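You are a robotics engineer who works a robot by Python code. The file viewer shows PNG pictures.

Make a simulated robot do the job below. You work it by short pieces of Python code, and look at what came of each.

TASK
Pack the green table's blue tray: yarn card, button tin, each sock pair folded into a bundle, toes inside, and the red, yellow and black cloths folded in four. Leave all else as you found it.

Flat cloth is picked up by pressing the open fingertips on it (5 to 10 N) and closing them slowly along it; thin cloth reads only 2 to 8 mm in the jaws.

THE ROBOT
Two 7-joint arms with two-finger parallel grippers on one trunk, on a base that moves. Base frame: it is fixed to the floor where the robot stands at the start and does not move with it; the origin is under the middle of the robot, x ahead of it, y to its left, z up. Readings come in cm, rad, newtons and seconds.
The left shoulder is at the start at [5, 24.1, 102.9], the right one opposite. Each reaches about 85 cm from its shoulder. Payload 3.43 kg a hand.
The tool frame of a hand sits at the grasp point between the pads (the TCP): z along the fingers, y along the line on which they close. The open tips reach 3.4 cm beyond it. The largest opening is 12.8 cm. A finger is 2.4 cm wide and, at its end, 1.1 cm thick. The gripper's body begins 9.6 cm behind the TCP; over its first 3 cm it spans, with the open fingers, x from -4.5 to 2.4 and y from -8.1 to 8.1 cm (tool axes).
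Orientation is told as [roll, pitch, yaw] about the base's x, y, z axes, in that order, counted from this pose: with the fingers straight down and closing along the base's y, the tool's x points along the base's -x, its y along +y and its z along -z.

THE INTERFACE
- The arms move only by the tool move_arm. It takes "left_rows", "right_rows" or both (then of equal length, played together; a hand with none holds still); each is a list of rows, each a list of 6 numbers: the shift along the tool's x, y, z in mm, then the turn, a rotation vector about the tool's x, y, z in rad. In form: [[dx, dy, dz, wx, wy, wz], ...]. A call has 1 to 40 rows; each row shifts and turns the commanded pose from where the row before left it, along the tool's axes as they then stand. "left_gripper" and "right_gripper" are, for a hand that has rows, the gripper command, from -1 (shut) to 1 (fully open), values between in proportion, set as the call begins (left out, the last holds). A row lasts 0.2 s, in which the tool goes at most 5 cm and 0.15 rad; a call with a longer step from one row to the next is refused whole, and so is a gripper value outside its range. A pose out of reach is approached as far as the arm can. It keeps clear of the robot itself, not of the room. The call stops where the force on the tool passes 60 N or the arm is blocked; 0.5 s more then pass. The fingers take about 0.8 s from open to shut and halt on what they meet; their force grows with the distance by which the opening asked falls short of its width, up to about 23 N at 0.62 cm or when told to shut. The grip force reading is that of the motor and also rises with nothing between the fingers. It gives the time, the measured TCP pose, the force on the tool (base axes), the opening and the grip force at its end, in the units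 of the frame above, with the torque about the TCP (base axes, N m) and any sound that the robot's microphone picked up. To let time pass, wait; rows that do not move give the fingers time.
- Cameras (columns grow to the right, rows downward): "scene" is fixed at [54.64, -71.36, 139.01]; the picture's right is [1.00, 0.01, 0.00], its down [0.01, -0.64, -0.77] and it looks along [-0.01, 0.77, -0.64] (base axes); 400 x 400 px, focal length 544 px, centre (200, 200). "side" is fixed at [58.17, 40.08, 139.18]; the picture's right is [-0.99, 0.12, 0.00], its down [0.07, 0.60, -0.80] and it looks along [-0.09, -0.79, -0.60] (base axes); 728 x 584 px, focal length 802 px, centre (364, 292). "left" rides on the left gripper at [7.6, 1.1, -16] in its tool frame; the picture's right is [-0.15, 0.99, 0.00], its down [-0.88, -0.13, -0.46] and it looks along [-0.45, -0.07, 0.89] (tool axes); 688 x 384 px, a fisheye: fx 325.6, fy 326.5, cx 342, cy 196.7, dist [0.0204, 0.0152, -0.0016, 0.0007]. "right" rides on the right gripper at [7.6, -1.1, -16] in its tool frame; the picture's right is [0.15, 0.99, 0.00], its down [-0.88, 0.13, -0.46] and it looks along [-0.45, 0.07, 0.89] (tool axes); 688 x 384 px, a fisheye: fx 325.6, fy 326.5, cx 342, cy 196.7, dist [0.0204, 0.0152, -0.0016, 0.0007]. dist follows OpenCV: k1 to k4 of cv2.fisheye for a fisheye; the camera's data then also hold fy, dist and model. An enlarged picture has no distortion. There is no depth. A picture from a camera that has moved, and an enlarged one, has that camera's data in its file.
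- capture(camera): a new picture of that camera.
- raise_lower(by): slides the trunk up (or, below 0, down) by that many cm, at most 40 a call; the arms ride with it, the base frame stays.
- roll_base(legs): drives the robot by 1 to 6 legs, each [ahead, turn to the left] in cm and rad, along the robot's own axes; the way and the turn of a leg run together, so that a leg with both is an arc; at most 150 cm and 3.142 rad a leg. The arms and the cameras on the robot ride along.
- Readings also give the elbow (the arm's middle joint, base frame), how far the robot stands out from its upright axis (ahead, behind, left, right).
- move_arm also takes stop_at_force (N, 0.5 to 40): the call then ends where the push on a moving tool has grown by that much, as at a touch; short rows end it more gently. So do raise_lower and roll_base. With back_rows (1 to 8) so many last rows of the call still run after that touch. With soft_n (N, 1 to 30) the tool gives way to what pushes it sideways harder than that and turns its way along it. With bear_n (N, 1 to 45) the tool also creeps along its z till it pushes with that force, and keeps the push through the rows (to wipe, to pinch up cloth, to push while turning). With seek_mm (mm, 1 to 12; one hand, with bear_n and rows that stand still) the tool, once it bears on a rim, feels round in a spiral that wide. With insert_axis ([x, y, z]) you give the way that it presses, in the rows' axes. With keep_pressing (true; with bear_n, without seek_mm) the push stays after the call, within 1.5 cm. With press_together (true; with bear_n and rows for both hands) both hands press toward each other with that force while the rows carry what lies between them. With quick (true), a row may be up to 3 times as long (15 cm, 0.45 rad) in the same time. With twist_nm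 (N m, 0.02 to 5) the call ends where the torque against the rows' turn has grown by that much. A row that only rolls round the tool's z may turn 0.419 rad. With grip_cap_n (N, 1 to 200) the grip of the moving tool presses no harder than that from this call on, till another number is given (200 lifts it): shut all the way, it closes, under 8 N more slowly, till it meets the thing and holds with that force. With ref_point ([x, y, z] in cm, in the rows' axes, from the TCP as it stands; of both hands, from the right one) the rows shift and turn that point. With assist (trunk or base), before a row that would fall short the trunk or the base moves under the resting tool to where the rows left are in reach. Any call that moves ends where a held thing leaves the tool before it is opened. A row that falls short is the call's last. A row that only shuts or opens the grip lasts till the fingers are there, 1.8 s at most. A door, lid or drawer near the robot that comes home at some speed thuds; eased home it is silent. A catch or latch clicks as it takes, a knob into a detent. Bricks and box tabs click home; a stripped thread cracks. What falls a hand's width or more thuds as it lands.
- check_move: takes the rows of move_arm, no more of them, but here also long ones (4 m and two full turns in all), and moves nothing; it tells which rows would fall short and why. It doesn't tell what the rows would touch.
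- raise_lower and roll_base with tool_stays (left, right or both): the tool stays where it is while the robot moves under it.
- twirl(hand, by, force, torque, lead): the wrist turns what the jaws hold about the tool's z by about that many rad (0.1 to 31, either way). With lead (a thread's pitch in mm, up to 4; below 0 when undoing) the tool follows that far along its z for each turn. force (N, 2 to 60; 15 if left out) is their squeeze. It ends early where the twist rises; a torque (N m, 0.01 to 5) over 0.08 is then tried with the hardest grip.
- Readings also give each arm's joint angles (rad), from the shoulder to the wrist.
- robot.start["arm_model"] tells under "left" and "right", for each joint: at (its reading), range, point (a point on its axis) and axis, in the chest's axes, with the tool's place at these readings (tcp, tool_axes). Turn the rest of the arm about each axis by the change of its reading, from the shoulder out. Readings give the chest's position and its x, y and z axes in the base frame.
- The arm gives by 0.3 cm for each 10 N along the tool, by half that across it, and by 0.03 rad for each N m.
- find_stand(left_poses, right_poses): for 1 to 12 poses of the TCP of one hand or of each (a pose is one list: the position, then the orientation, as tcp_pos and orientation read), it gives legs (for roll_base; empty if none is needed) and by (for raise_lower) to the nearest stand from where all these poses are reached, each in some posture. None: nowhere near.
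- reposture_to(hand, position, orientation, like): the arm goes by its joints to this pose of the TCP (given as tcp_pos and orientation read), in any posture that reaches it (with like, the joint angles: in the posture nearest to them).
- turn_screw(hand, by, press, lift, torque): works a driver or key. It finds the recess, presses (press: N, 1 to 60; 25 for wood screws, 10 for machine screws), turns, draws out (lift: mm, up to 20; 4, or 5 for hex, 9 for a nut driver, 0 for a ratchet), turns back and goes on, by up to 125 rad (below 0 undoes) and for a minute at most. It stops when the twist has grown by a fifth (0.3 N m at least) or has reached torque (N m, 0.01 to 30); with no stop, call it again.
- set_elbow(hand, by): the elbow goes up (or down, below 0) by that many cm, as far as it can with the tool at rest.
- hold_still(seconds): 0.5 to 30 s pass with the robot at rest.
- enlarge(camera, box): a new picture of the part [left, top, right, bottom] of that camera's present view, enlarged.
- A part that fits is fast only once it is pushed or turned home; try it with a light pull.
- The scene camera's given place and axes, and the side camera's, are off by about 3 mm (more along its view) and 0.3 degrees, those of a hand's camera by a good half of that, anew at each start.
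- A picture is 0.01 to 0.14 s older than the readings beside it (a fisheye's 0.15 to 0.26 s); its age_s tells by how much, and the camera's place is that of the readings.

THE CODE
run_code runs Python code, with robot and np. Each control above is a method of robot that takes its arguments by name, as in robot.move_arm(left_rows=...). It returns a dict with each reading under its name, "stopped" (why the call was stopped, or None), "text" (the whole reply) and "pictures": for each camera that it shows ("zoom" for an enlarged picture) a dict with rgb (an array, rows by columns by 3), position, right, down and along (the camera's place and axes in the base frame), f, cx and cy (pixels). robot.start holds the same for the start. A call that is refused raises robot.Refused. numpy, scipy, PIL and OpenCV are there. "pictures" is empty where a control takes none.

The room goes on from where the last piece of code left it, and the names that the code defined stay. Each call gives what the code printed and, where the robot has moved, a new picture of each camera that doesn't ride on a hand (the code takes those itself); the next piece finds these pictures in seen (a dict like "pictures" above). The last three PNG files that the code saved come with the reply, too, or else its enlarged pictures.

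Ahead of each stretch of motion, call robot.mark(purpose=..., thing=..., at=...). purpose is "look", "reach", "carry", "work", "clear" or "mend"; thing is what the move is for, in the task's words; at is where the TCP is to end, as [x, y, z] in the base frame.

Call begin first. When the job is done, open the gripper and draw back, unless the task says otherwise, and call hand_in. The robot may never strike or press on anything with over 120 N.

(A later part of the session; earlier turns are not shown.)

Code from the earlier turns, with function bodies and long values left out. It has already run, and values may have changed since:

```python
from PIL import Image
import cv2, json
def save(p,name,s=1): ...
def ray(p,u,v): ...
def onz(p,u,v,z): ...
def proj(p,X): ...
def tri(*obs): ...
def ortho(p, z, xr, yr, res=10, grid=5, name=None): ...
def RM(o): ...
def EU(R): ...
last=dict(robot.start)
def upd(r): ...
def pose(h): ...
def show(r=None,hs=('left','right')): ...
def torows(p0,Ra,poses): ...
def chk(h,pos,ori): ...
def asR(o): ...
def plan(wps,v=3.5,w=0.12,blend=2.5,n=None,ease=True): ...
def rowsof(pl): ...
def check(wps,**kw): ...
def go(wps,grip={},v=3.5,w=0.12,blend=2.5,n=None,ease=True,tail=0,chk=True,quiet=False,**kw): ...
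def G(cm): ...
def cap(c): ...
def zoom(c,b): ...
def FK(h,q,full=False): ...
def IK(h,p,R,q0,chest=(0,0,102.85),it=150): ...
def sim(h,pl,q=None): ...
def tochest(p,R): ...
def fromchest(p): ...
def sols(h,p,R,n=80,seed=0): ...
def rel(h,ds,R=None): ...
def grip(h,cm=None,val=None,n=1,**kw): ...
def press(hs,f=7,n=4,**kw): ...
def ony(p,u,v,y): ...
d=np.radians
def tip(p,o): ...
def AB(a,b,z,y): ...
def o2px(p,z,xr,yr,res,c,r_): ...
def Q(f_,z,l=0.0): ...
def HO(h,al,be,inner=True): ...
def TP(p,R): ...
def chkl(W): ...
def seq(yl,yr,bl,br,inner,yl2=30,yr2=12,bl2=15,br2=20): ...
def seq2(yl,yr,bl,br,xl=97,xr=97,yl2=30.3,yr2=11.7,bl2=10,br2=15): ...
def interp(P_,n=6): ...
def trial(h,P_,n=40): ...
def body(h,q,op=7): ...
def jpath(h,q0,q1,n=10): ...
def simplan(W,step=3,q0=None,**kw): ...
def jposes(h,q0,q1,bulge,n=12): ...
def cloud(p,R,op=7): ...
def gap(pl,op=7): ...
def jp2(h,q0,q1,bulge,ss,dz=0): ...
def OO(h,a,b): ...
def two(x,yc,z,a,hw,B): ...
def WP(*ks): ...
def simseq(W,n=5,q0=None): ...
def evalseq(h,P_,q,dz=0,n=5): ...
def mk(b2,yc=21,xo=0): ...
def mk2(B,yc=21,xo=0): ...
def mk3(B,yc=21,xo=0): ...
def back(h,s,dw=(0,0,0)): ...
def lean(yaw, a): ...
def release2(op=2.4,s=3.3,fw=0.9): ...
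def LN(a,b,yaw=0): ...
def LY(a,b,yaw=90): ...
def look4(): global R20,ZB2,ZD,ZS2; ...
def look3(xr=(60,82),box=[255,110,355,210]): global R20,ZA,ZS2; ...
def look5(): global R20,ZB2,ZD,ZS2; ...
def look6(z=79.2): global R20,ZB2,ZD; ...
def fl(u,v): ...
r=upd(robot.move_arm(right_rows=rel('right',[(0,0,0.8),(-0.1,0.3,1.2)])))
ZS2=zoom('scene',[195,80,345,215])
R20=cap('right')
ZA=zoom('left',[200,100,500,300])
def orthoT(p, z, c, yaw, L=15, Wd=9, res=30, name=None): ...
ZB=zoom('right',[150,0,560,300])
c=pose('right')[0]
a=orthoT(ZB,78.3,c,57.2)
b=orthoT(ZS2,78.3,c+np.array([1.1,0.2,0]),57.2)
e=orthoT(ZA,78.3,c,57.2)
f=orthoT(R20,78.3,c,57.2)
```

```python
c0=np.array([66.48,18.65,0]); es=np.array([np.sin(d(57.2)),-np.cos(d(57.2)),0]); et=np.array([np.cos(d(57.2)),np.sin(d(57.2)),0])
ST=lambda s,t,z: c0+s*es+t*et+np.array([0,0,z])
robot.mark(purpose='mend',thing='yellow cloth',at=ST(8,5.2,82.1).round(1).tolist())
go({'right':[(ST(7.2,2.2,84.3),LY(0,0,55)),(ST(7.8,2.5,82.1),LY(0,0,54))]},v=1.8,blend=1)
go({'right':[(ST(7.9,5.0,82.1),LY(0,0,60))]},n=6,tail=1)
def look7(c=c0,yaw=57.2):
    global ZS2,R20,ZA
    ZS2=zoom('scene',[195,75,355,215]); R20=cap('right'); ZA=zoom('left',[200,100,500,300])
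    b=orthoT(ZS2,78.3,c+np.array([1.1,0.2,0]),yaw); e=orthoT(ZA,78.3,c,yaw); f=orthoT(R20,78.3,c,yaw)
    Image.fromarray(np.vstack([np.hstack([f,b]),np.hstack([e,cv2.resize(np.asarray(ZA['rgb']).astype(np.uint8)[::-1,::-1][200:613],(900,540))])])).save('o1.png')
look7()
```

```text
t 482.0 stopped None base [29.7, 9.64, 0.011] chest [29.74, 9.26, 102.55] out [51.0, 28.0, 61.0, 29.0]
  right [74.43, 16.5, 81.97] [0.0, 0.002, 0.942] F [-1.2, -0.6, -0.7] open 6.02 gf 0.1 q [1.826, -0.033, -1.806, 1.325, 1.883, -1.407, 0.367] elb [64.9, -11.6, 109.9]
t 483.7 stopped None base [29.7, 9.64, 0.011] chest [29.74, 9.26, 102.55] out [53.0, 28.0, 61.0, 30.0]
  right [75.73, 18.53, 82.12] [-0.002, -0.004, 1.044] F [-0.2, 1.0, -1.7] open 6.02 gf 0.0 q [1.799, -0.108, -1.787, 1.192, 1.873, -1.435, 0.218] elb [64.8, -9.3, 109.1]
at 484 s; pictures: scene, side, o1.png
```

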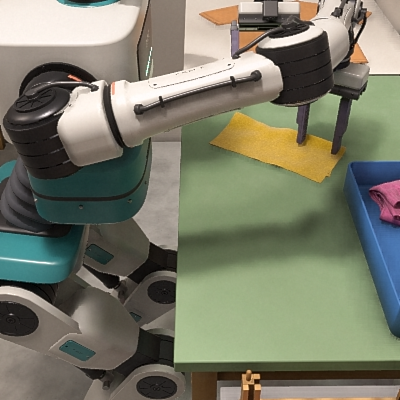

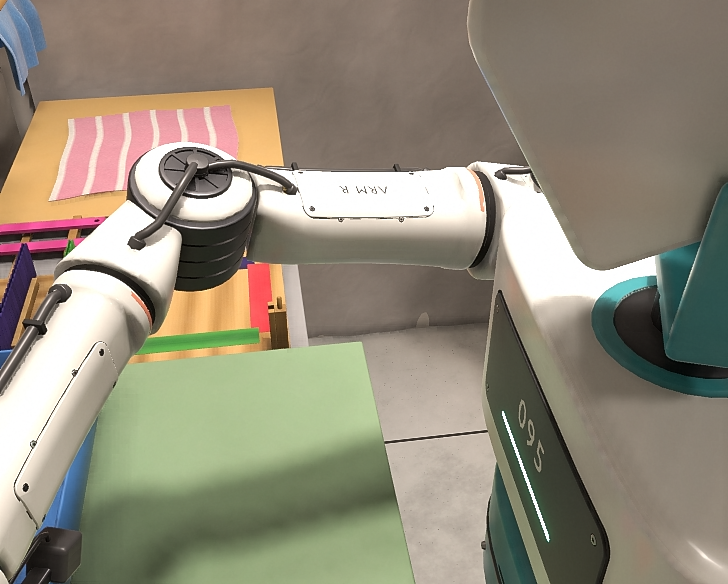

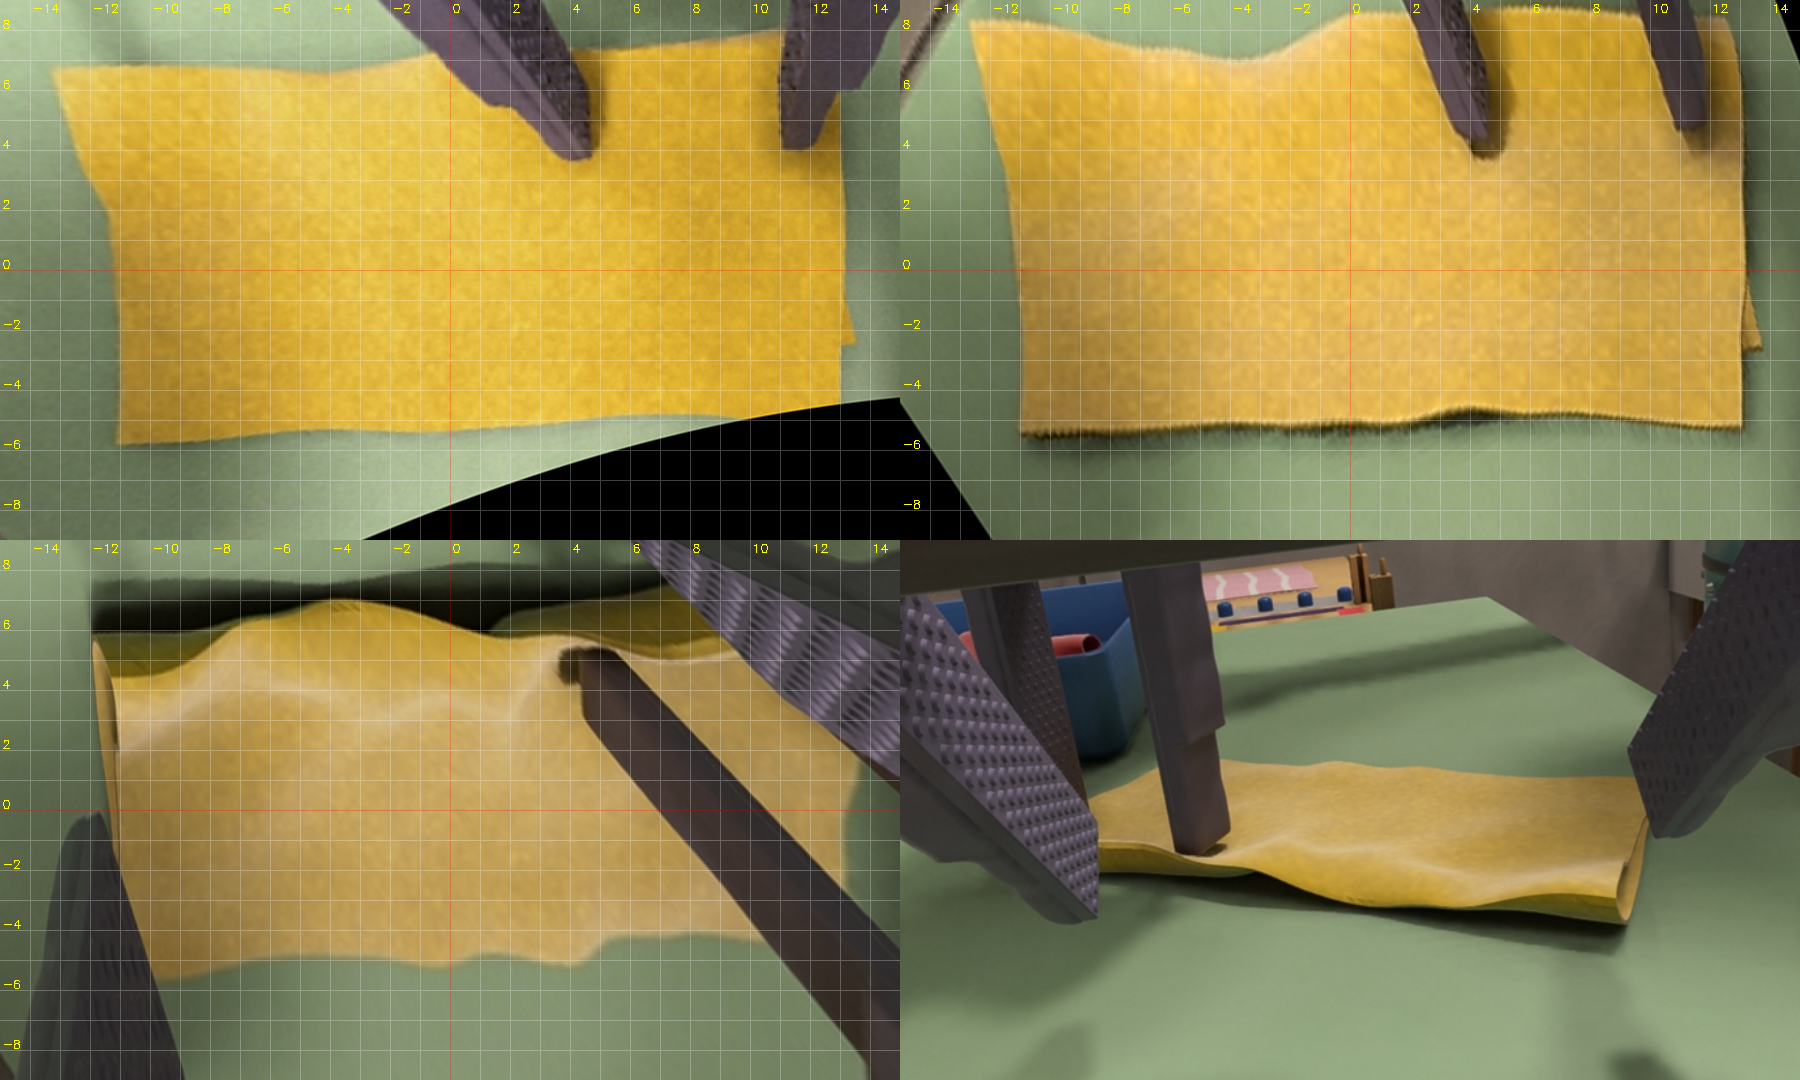

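```python
robot.mark(purpose='mend',thing='yellow cloth',at=ST(8,7.2,81.6).round(1).tolist())
press('right',9,n=3)
r=upd(robot.move_arm(right_rows=[[-3.7,0,0,0,0,-0.012]]*6+[[0.]*6],bear_n=9)); show(r,['right'])
c1=ST(0.5,1.5,0)
look7(c1,63)
```

```text
t 484.7 stopped None base [29.7, 9.64, 0.011] chest [29.66, 9.24, 102.57] out [53.0, 28.0, 61.0, 30.0]
  right [75.77, 18.54, 81.62] [-0.007, -0.005, 1.042] F [-1.4, -2.8, 9.9] open 5.98 gf 0.2 q [1.791, -0.11, -1.791, 1.192, 1.859, -1.428, 0.223] elb [64.8, -9.3, 108.8]
t 486.5 stopped None base [29.7, 9.64, 0.011] chest [29.67, 9.23, 102.55] out [54.0, 28.0, 61.0, 30.0]
  right [76.91, 20.37, 81.63] [-0.005, 0.0, 1.115] F [-2.1, -3.6, 8.4] open 5.98 gf 0.0 q [1.765, -0.192, -1.777, 1.044, 1.855, -1.461, 0.093] elb [64.4, -6.8, 107.9]
at 486 s; pictures: scene, side, o1.png
```

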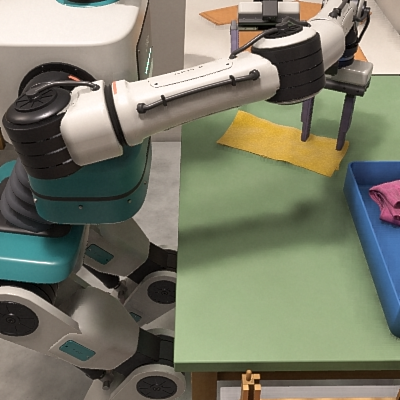

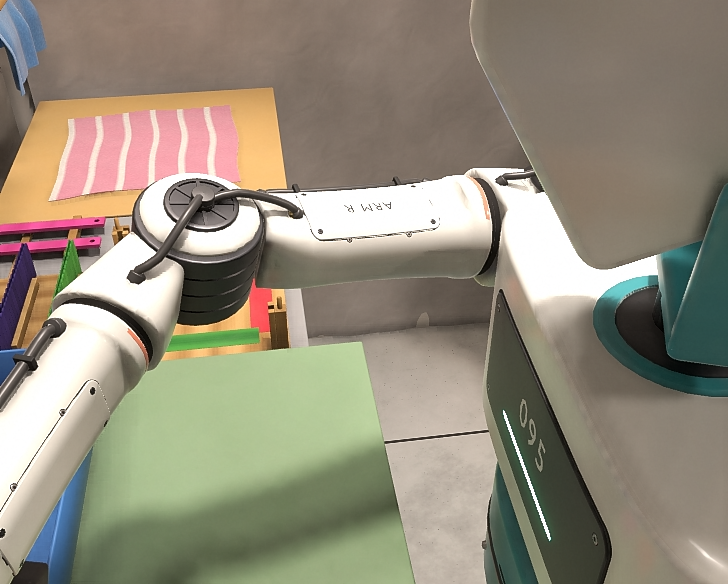

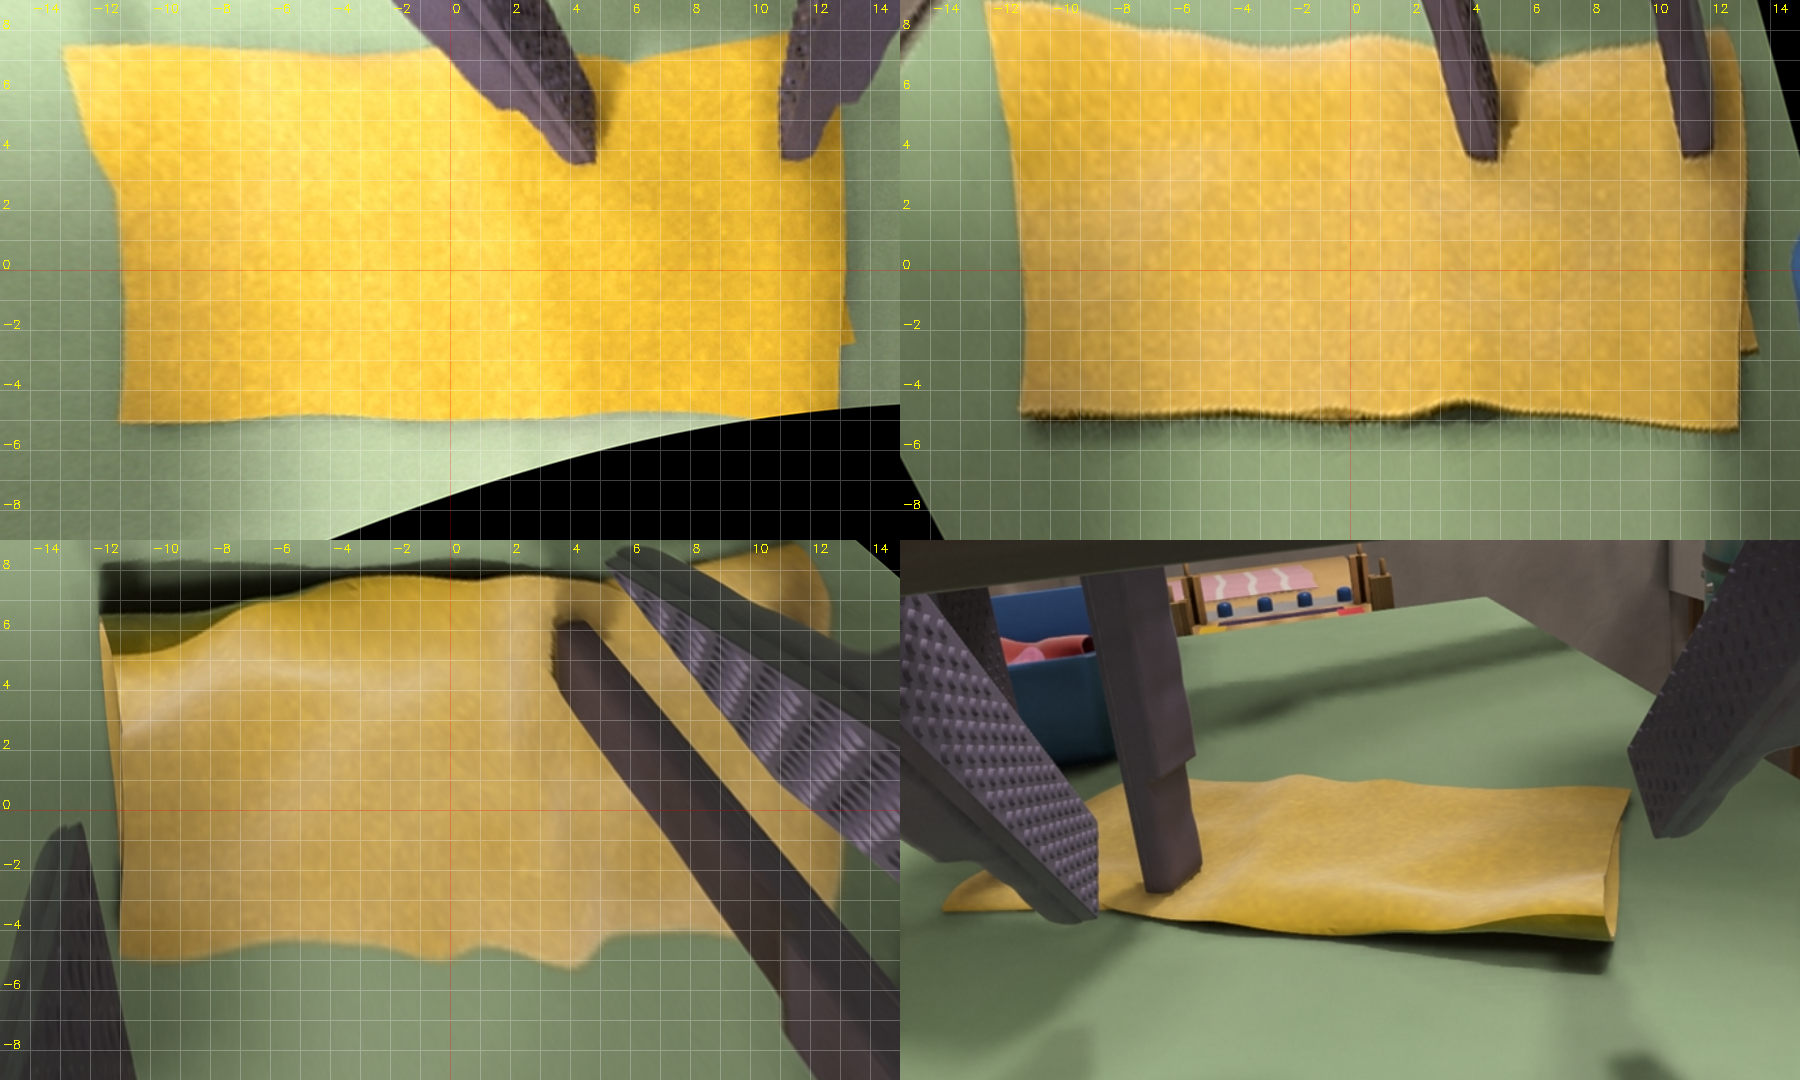

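```python
def frame(c,yaw):
    es=np.array([np.sin(d(yaw)),-np.cos(d(yaw)),0]); et=np.array([np.cos(d(yaw)),np.sin(d(yaw)),0])
    return lambda s,t,z: np.array([c[0],c[1],z])+s*es+t*et
F1=frame(c1,63); tgt=F1(1.1,1.1,84.0); print(tgt)
robot.mark(purpose='reach',thing='yellow cloth',at=tgt.round(1).tolist())
go({'right':[(F1(7.3,4.6,84.0),LY(0,0,63.5)),(F1(3,2,84.6),LY(0,0,63)),(tgt,LY(0,0,62.5))]},v=2,blend=1,tail=2)
c2=pose('right')[0]; yw=np.degrees(last['right_orientation'][2]); print(c2,yw)
ZL=zoom('right',[130,60,300,230]); ZR=zoom('right',[400,60,570,230]); R20=cap('right'); ZA=zoom('left',[200,100,500,300]); ZS2=zoom('scene',[195,75,355,215])
f=orthoT(R20,78.25,c2,yw,res=40); e=orthoT(ZS2,78.25,c2+np.array([1.1,0.2,0]),yw,res=40)
Image.fromarray(np.vstack([f,e])).save('o1.png')
Image.fromarray(np.asarray(ZA['rgb']).astype(np.uint8)[::-1,::-1]).save('a.png')
```

```text
[69.19 20.12 84.  ]
t 488.3 stopped None base [29.7, 9.64, 0.011] chest [29.74, 9.26, 102.46] out [46.0, 28.0, 61.0, 30.0]
  right [69.12, 20.22, 83.53] [0.007, -0.002, 1.099] F [-0.9, -0.2, -1.9] open 6.02 gf 0.1 q [1.847, -0.106, -1.73, 1.403, 1.881, -1.435, 0.372] elb [64.4, -9.4, 110.5]
[69.12 20.22 83.53] 62.96806168487747
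at 488 s; pictures: scene, side, o1.png, a.png
```

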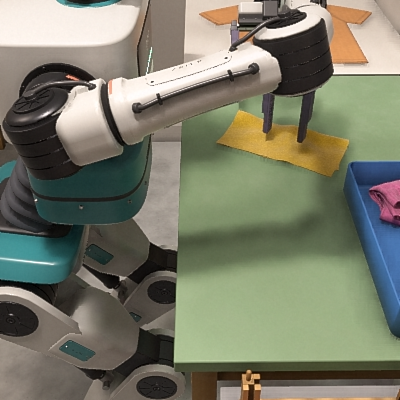

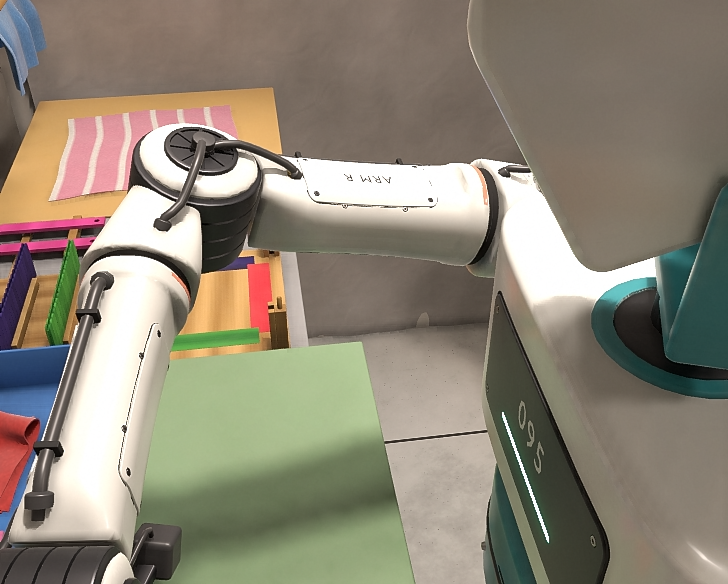

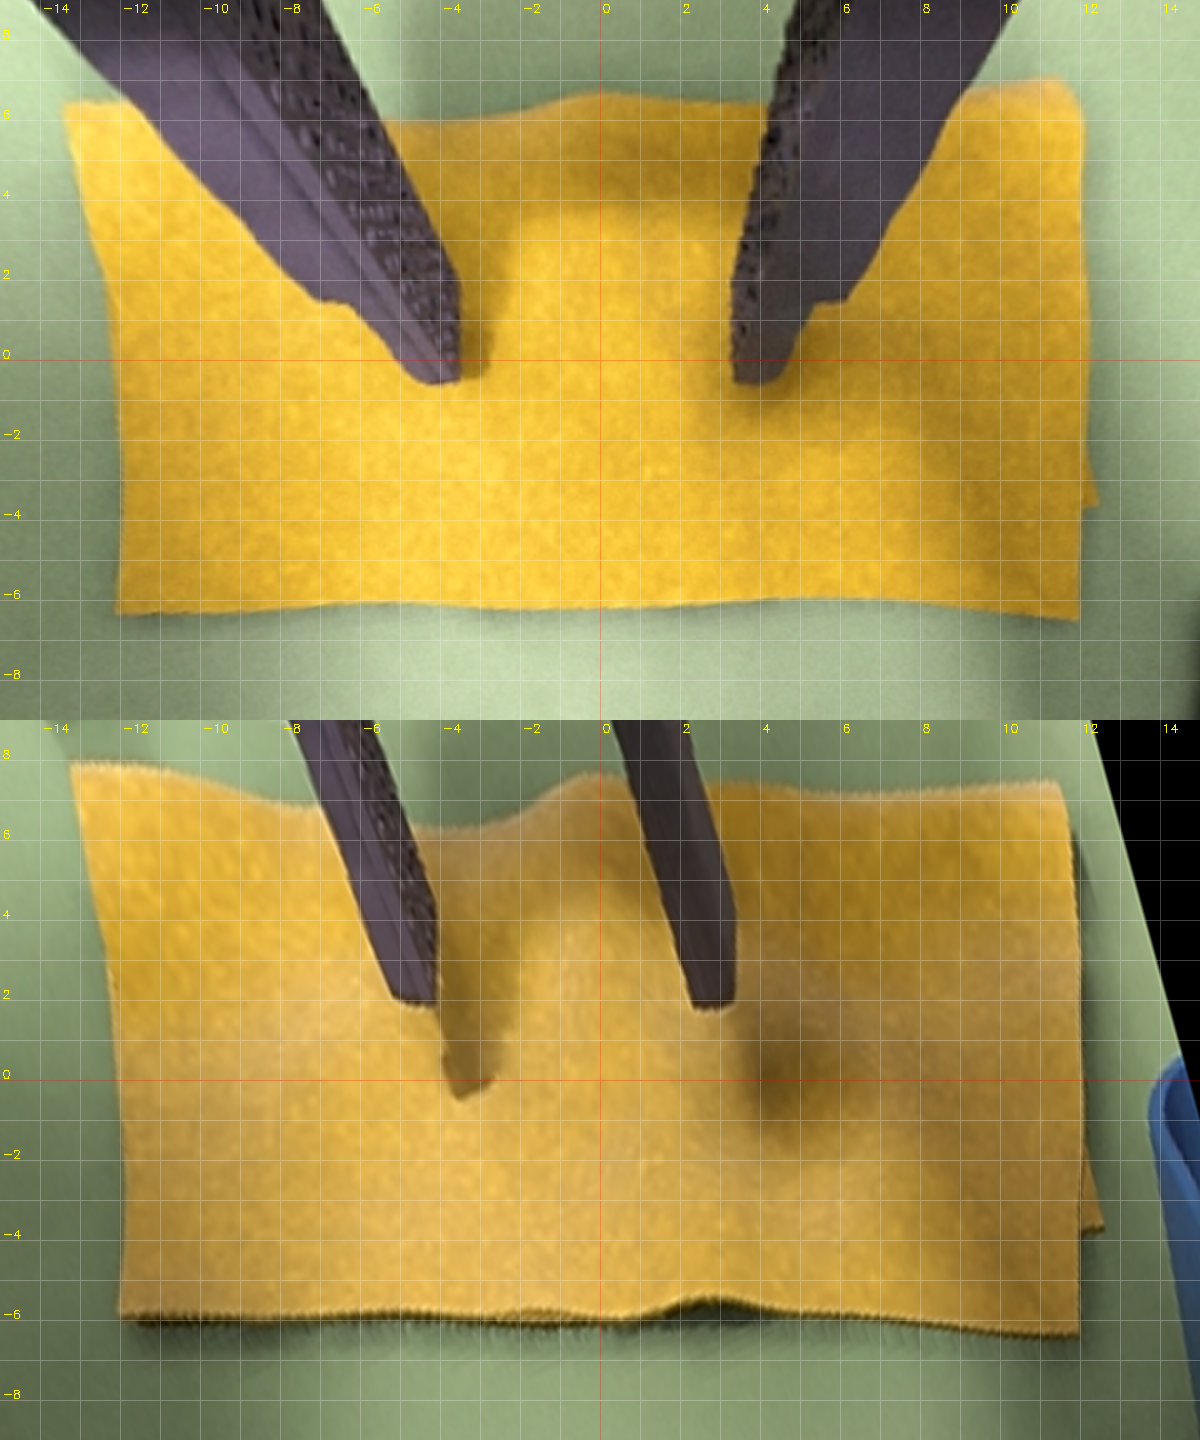

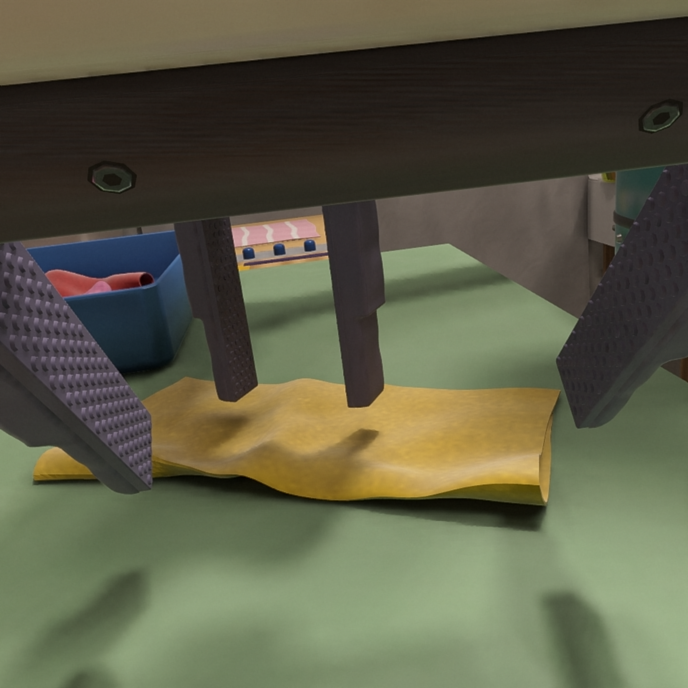

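```python
F2=frame(c2,yw)
robot.mark(purpose='work',thing='yellow cloth',at=F2(0.05,0,81.6).round(1).tolist())
go({'right':[(F2(0.05,0,81.9),LY(0,0,yw))]},n=3,quiet=True)
press('right',3.5,n=3)
r=upd(robot.move_arm(right_rows=[[0.]*6]*5,right_gripper=G(1.9),bear_n=3.5,grip_cap_n=7)); show(r,['right'])
def look8():
    global R20,ZA,ZS2,ZB
    R20=cap('right'); ZA=zoom('left',[280,130,440,260]); ZS2=zoom('scene',[250,105,325,180]); ZB=zoom('right',[270,70,430,230])
    Image.fromarray(np.asarray(ZA['rgb']).astype(np.uint8)[::-1,::-1]).save('a.png'); save(ZS2,'b.png',2)
    f=orthoT(R20,78.25,c2,yw,res=30); Image.fromarray(np.vstack([f,cv2.resize(np.asarray(ZB['rgb']).astype(np.uint8),(900,900))[100:800]])).save('c.png')
look8()
```

```text
t 490.2 stopped None base [29.7, 9.64, 0.011] chest [29.71, 9.24, 102.48] out [46.0, 28.0, 61.0, 30.0]
  right [69.2, 20.21, 81.59] [-0.002, -0.005, 1.091] F [0.7, -1.9, 5.0] open 6.02 gf 0.1 q [1.815, -0.11, -1.754, 1.412, 1.845, -1.403, 0.393] elb [64.7, -9.3, 109.5]
t 495.2 stopped None base [29.7, 9.64, 0.011] chest [29.72, 9.25, 102.46] out [46.0, 28.0, 61.0, 30.0]
  right [69.21, 20.23, 81.61] [0.0, 0.0, 1.098] F [-0.7, -2.2, 3.9] open 1.9 gf 1.5 q [1.81, -0.112, -1.749, 1.407, 1.843, -1.412, 0.384] elb [64.7, -9.2, 109.4]
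at 495 s; pictures: scene, side, a.png, b.png, c.png
```

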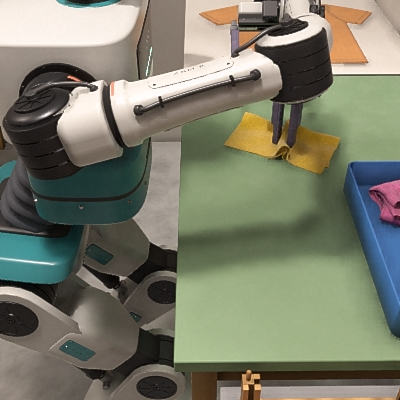

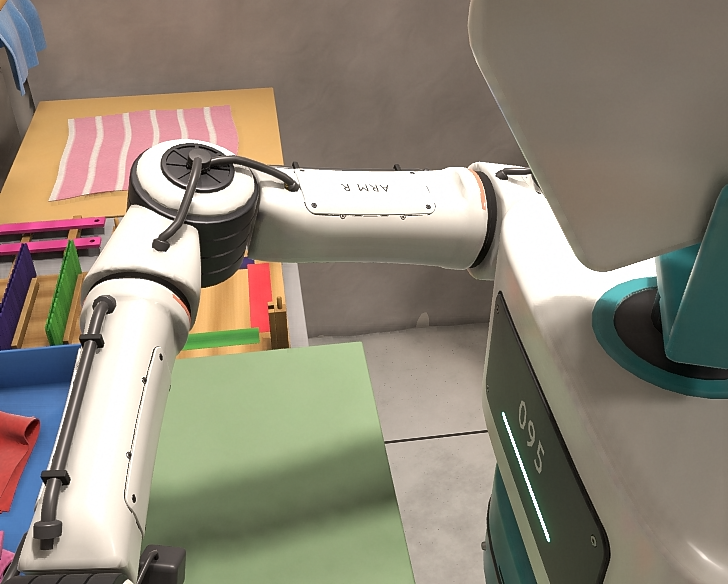

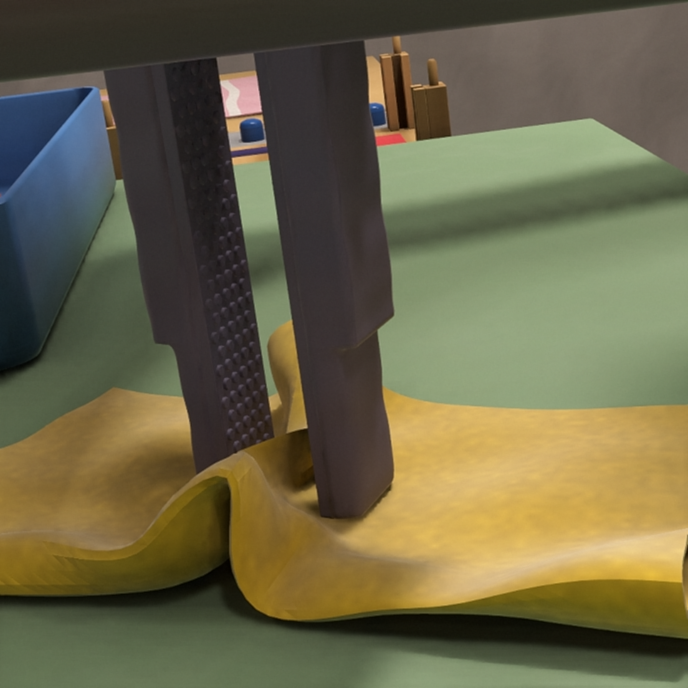

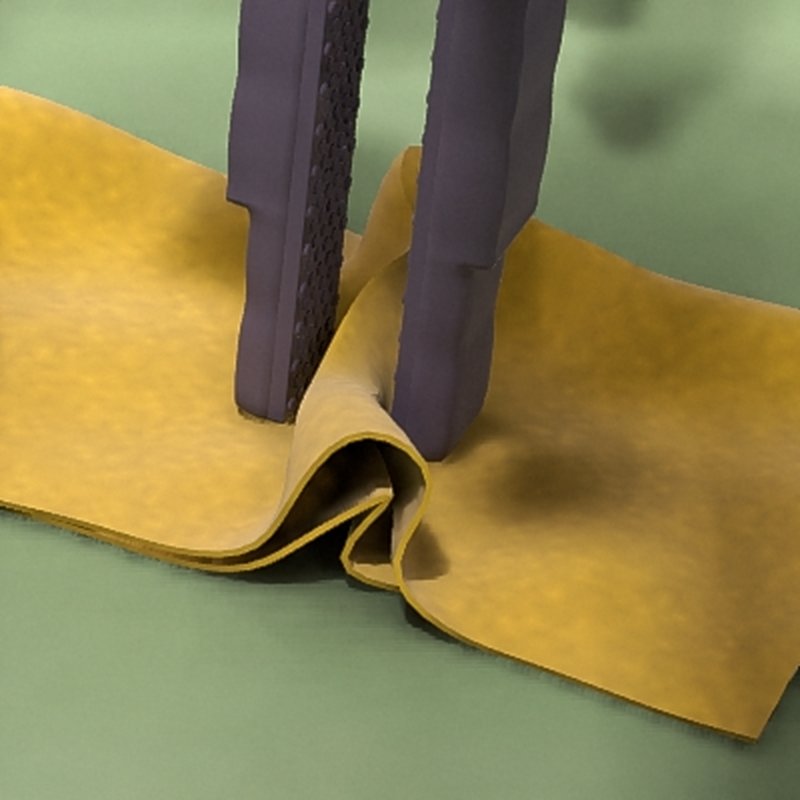

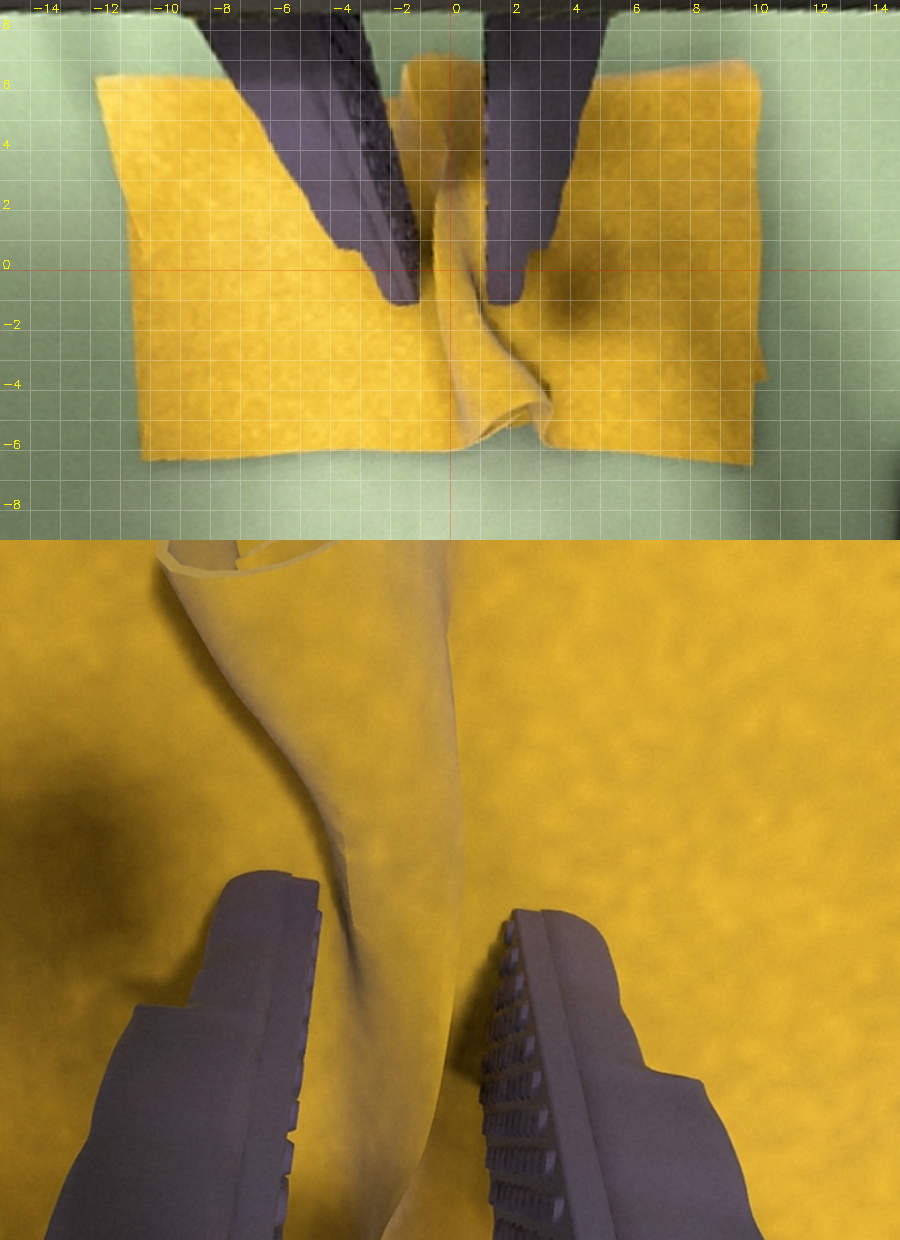

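```python
r=upd(robot.move_arm(right_rows=[[0.]*6]*3,right_gripper=-1,bear_n=3.0,grip_cap_n=7)); show(r,['right'])
look8()
```

```text
t 496.6 stopped None base [29.7, 9.64, 0.011] chest [29.72, 9.25, 102.47] out [46.0, 28.0, 61.0, 30.0]
  right [69.13, 20.23, 81.63] [0.0, -0.003, 1.098] F [0.1, 0.2, 3.1] open 0.65 gf 4.1 q [1.812, -0.11, -1.749, 1.412, 1.841, -1.41, 0.389] elb [64.7, -9.3, 109.4]
at 497 s; pictures: scene, side, a.png, b.png, c.png
```

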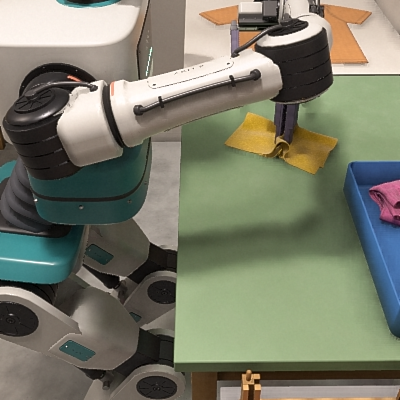

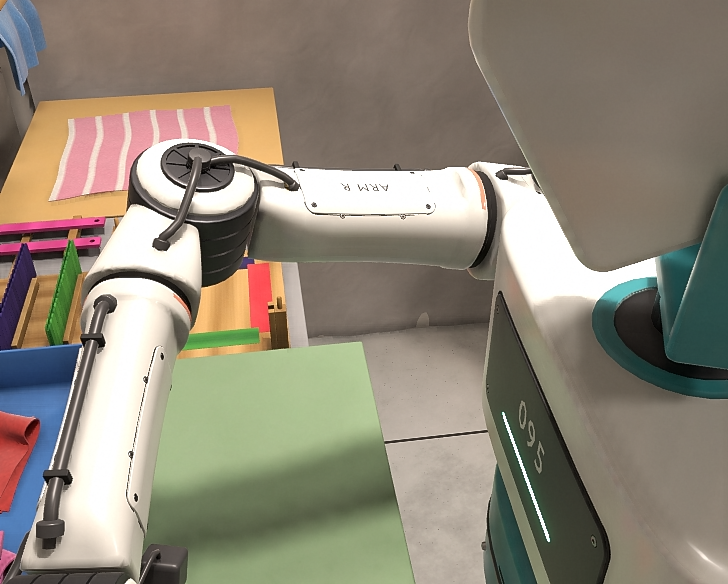

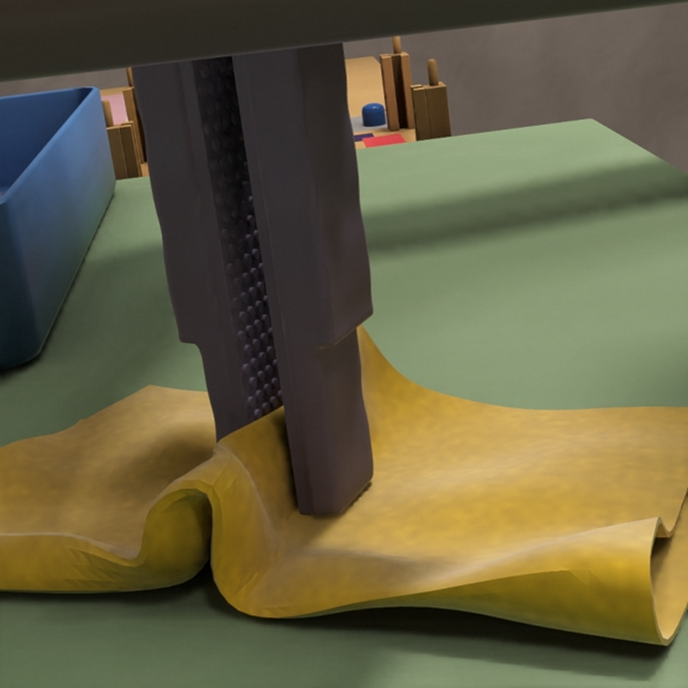

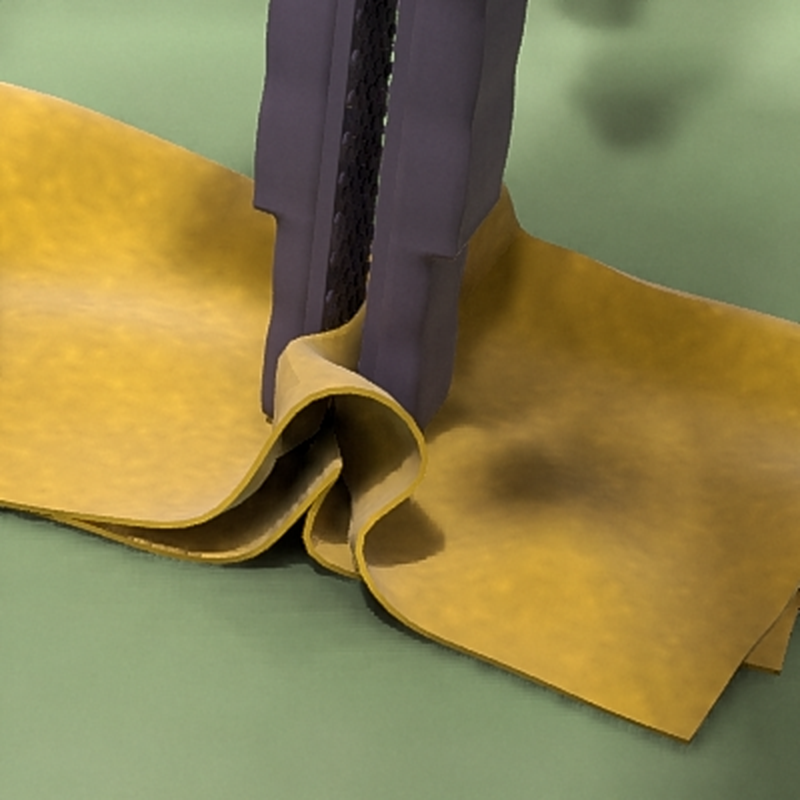

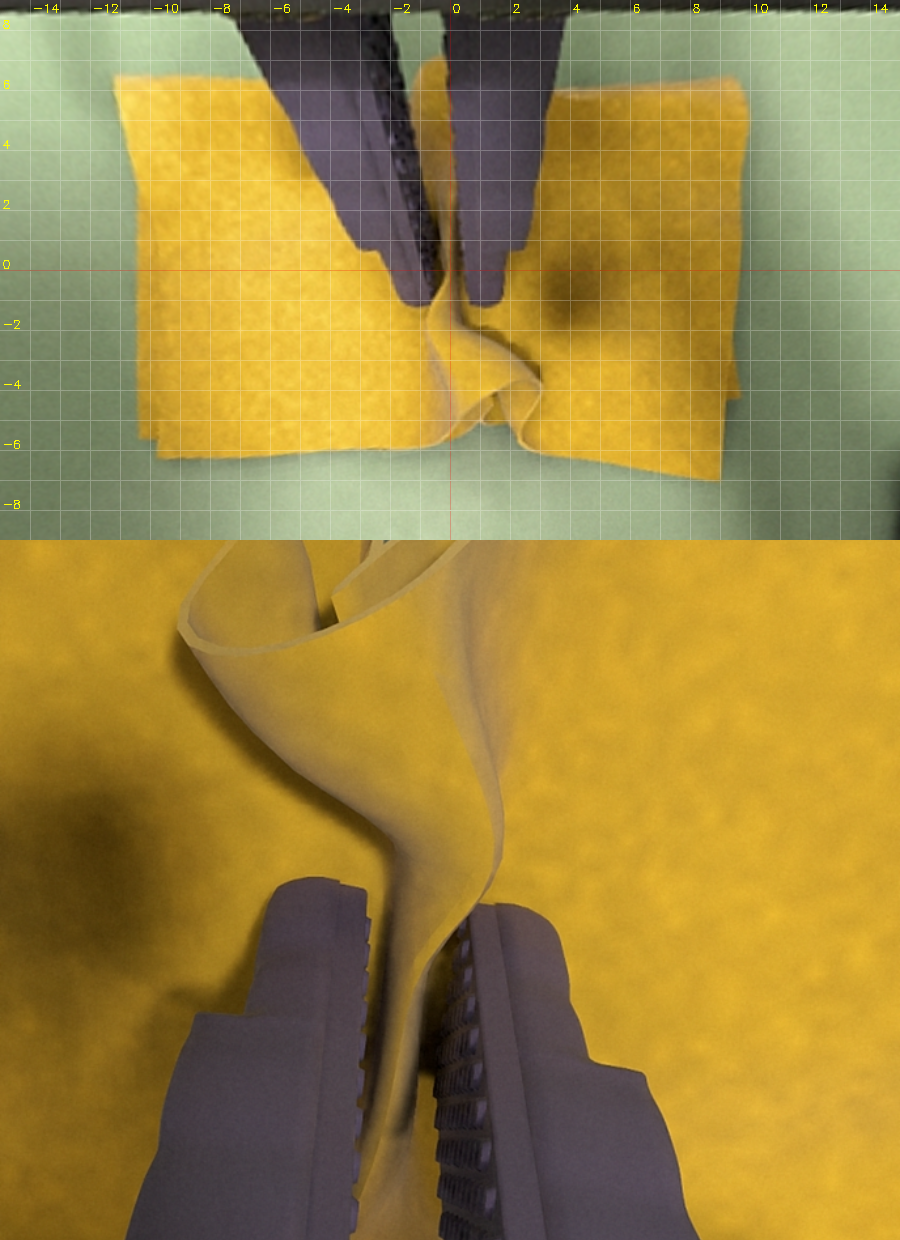

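```python
r=upd(robot.move_arm(right_rows=[[0.]*6]*3,right_gripper=-1,grip_cap_n=200)); show(r,['right'])
look8()
```

```text
t 497.3 stopped None base [29.7, 9.64, 0.011] chest [29.72, 9.26, 102.46] out [46.0, 28.0, 61.0, 30.0]
  right [69.13, 20.23, 81.63] [0.0, -0.002, 1.098] F [1.1, -0.4, 3.7] open 0.65 gf 4.5 q [1.81, -0.11, -1.747, 1.412, 1.841, -1.412, 0.389] elb [64.7, -9.3, 109.4]
at 497 s; pictures: scene, side, a.png, b.png, c.png
```

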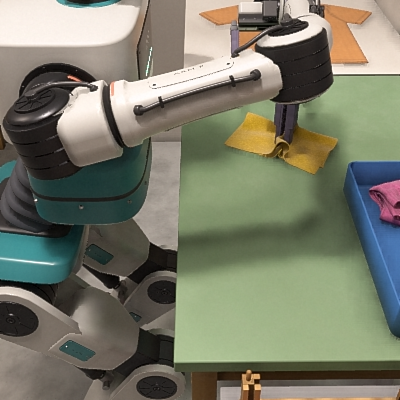

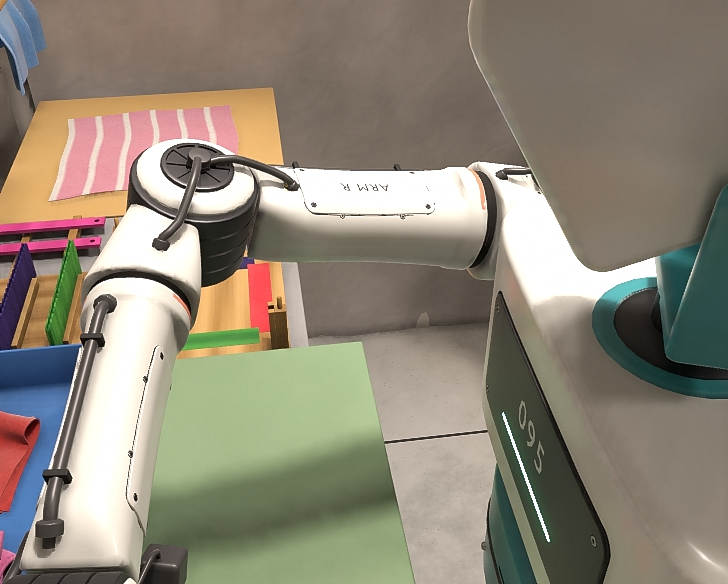

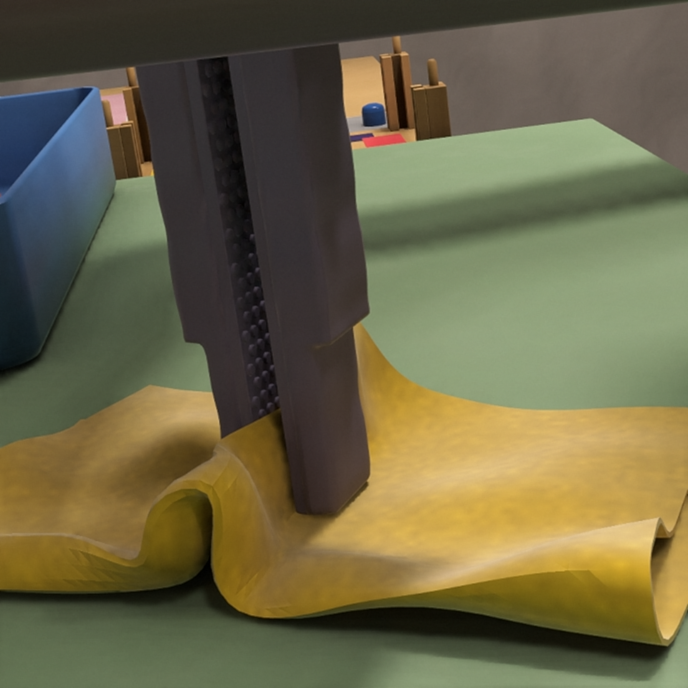

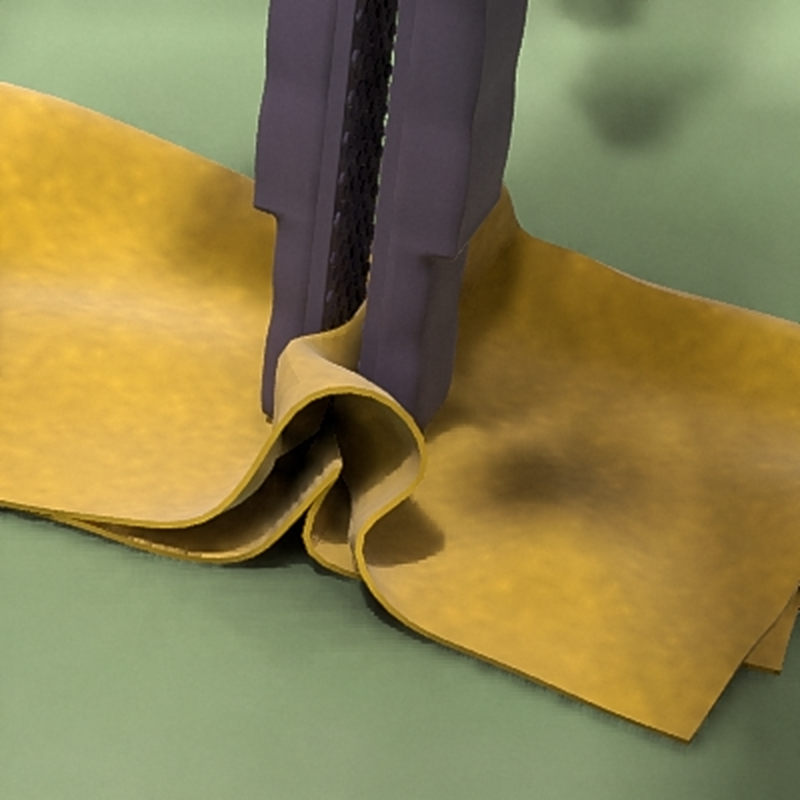

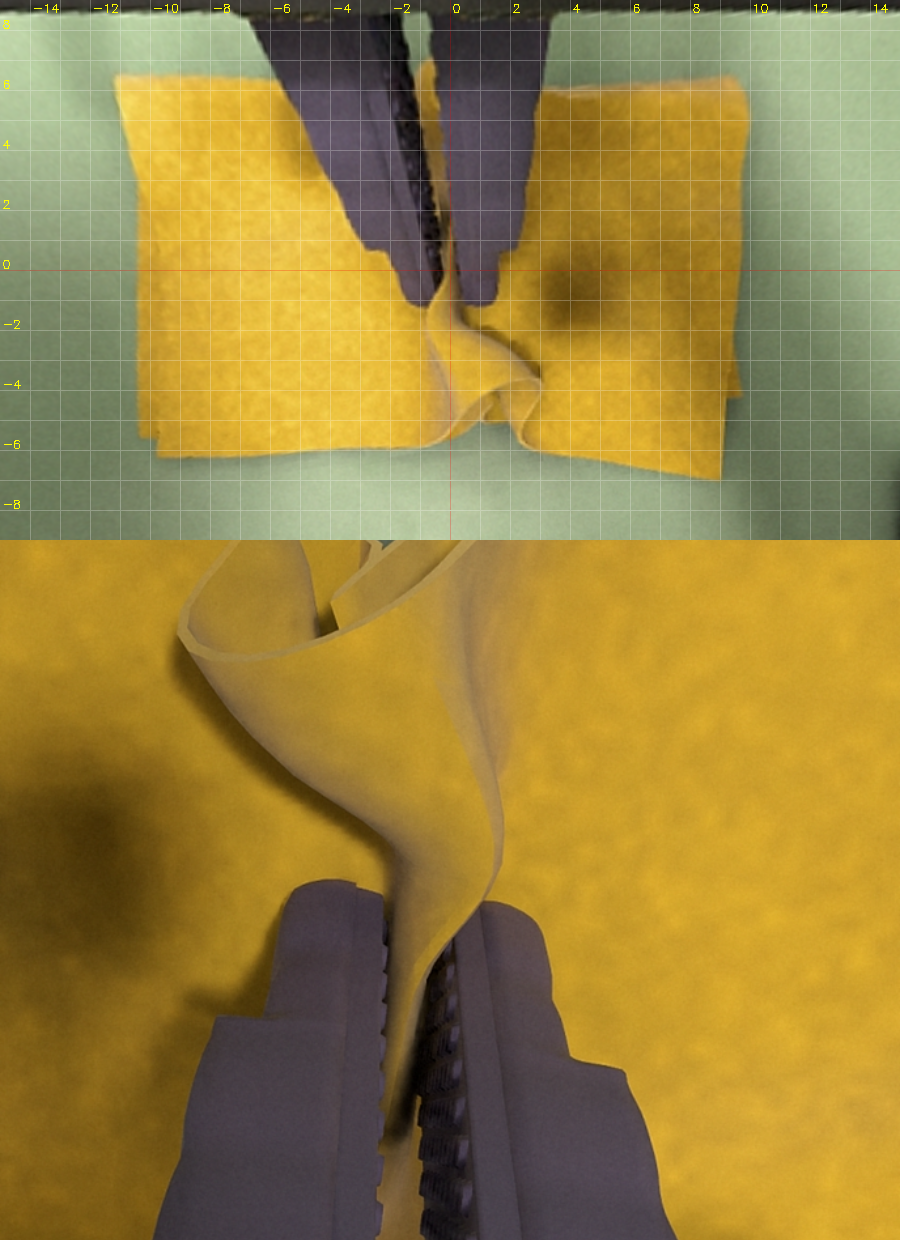

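```python
r=upd(robot.move_arm(right_rows=rel('right',[(0,0,0.15)]*3)+[[0.]*6]*2,right_gripper=-1,grip_cap_n=25)); show(r,['right']); print(r['text'][:600])
look8()
```

```text
t 498.4 stopped None base [29.7, 9.64, 0.011] chest [29.74, 9.26, 102.46] out [46.0, 28.0, 61.0, 30.0]
  right [69.17, 20.22, 81.93] [0.0, 0.0, 1.098] F [-0.7, -0.3, -1.2] open 0.34 gf 23.3 q [1.815, -0.11, -1.742, 1.408, 1.845, -1.421, 0.386] elb [64.6, -9.2, 109.5]
time_s: 498.4
left_tcp_pos: [66.74, 35.43, 86.42]
left_orientation: [0.007, -0.785, -1.574]
left_ft_force: [-1.0, -0.1, 1.5]
left_mean force: [-0.99, 0.02, 1.56]
left_wrist_torque: [-0.52, -0.2, 0.14]
left_opening: 12.61
left_gripper_force: 0.2
left_joint angles: [1.396, 1.48, -1.365, 1.967, 2.286, -1.264, -1.197]
left_elbow: [39.1, 64.1, 102.0]
right_tcp_pos: [69.17, 20.22, 81.93]
right_orientation: [0.0, 0.0, 1.098]
right_ft_force: [-0.7, -0.3, -1.2]
right_mean force: [-0.43, -0.6, -1.26]
right_wrist_torque: [0.23, -0.13, -0.43]
right_opening: 0.34
right_gripper_force: 23.3
right_joint angle
at 498 s; pictures: scene, side, a.png, b.png, c.png
```

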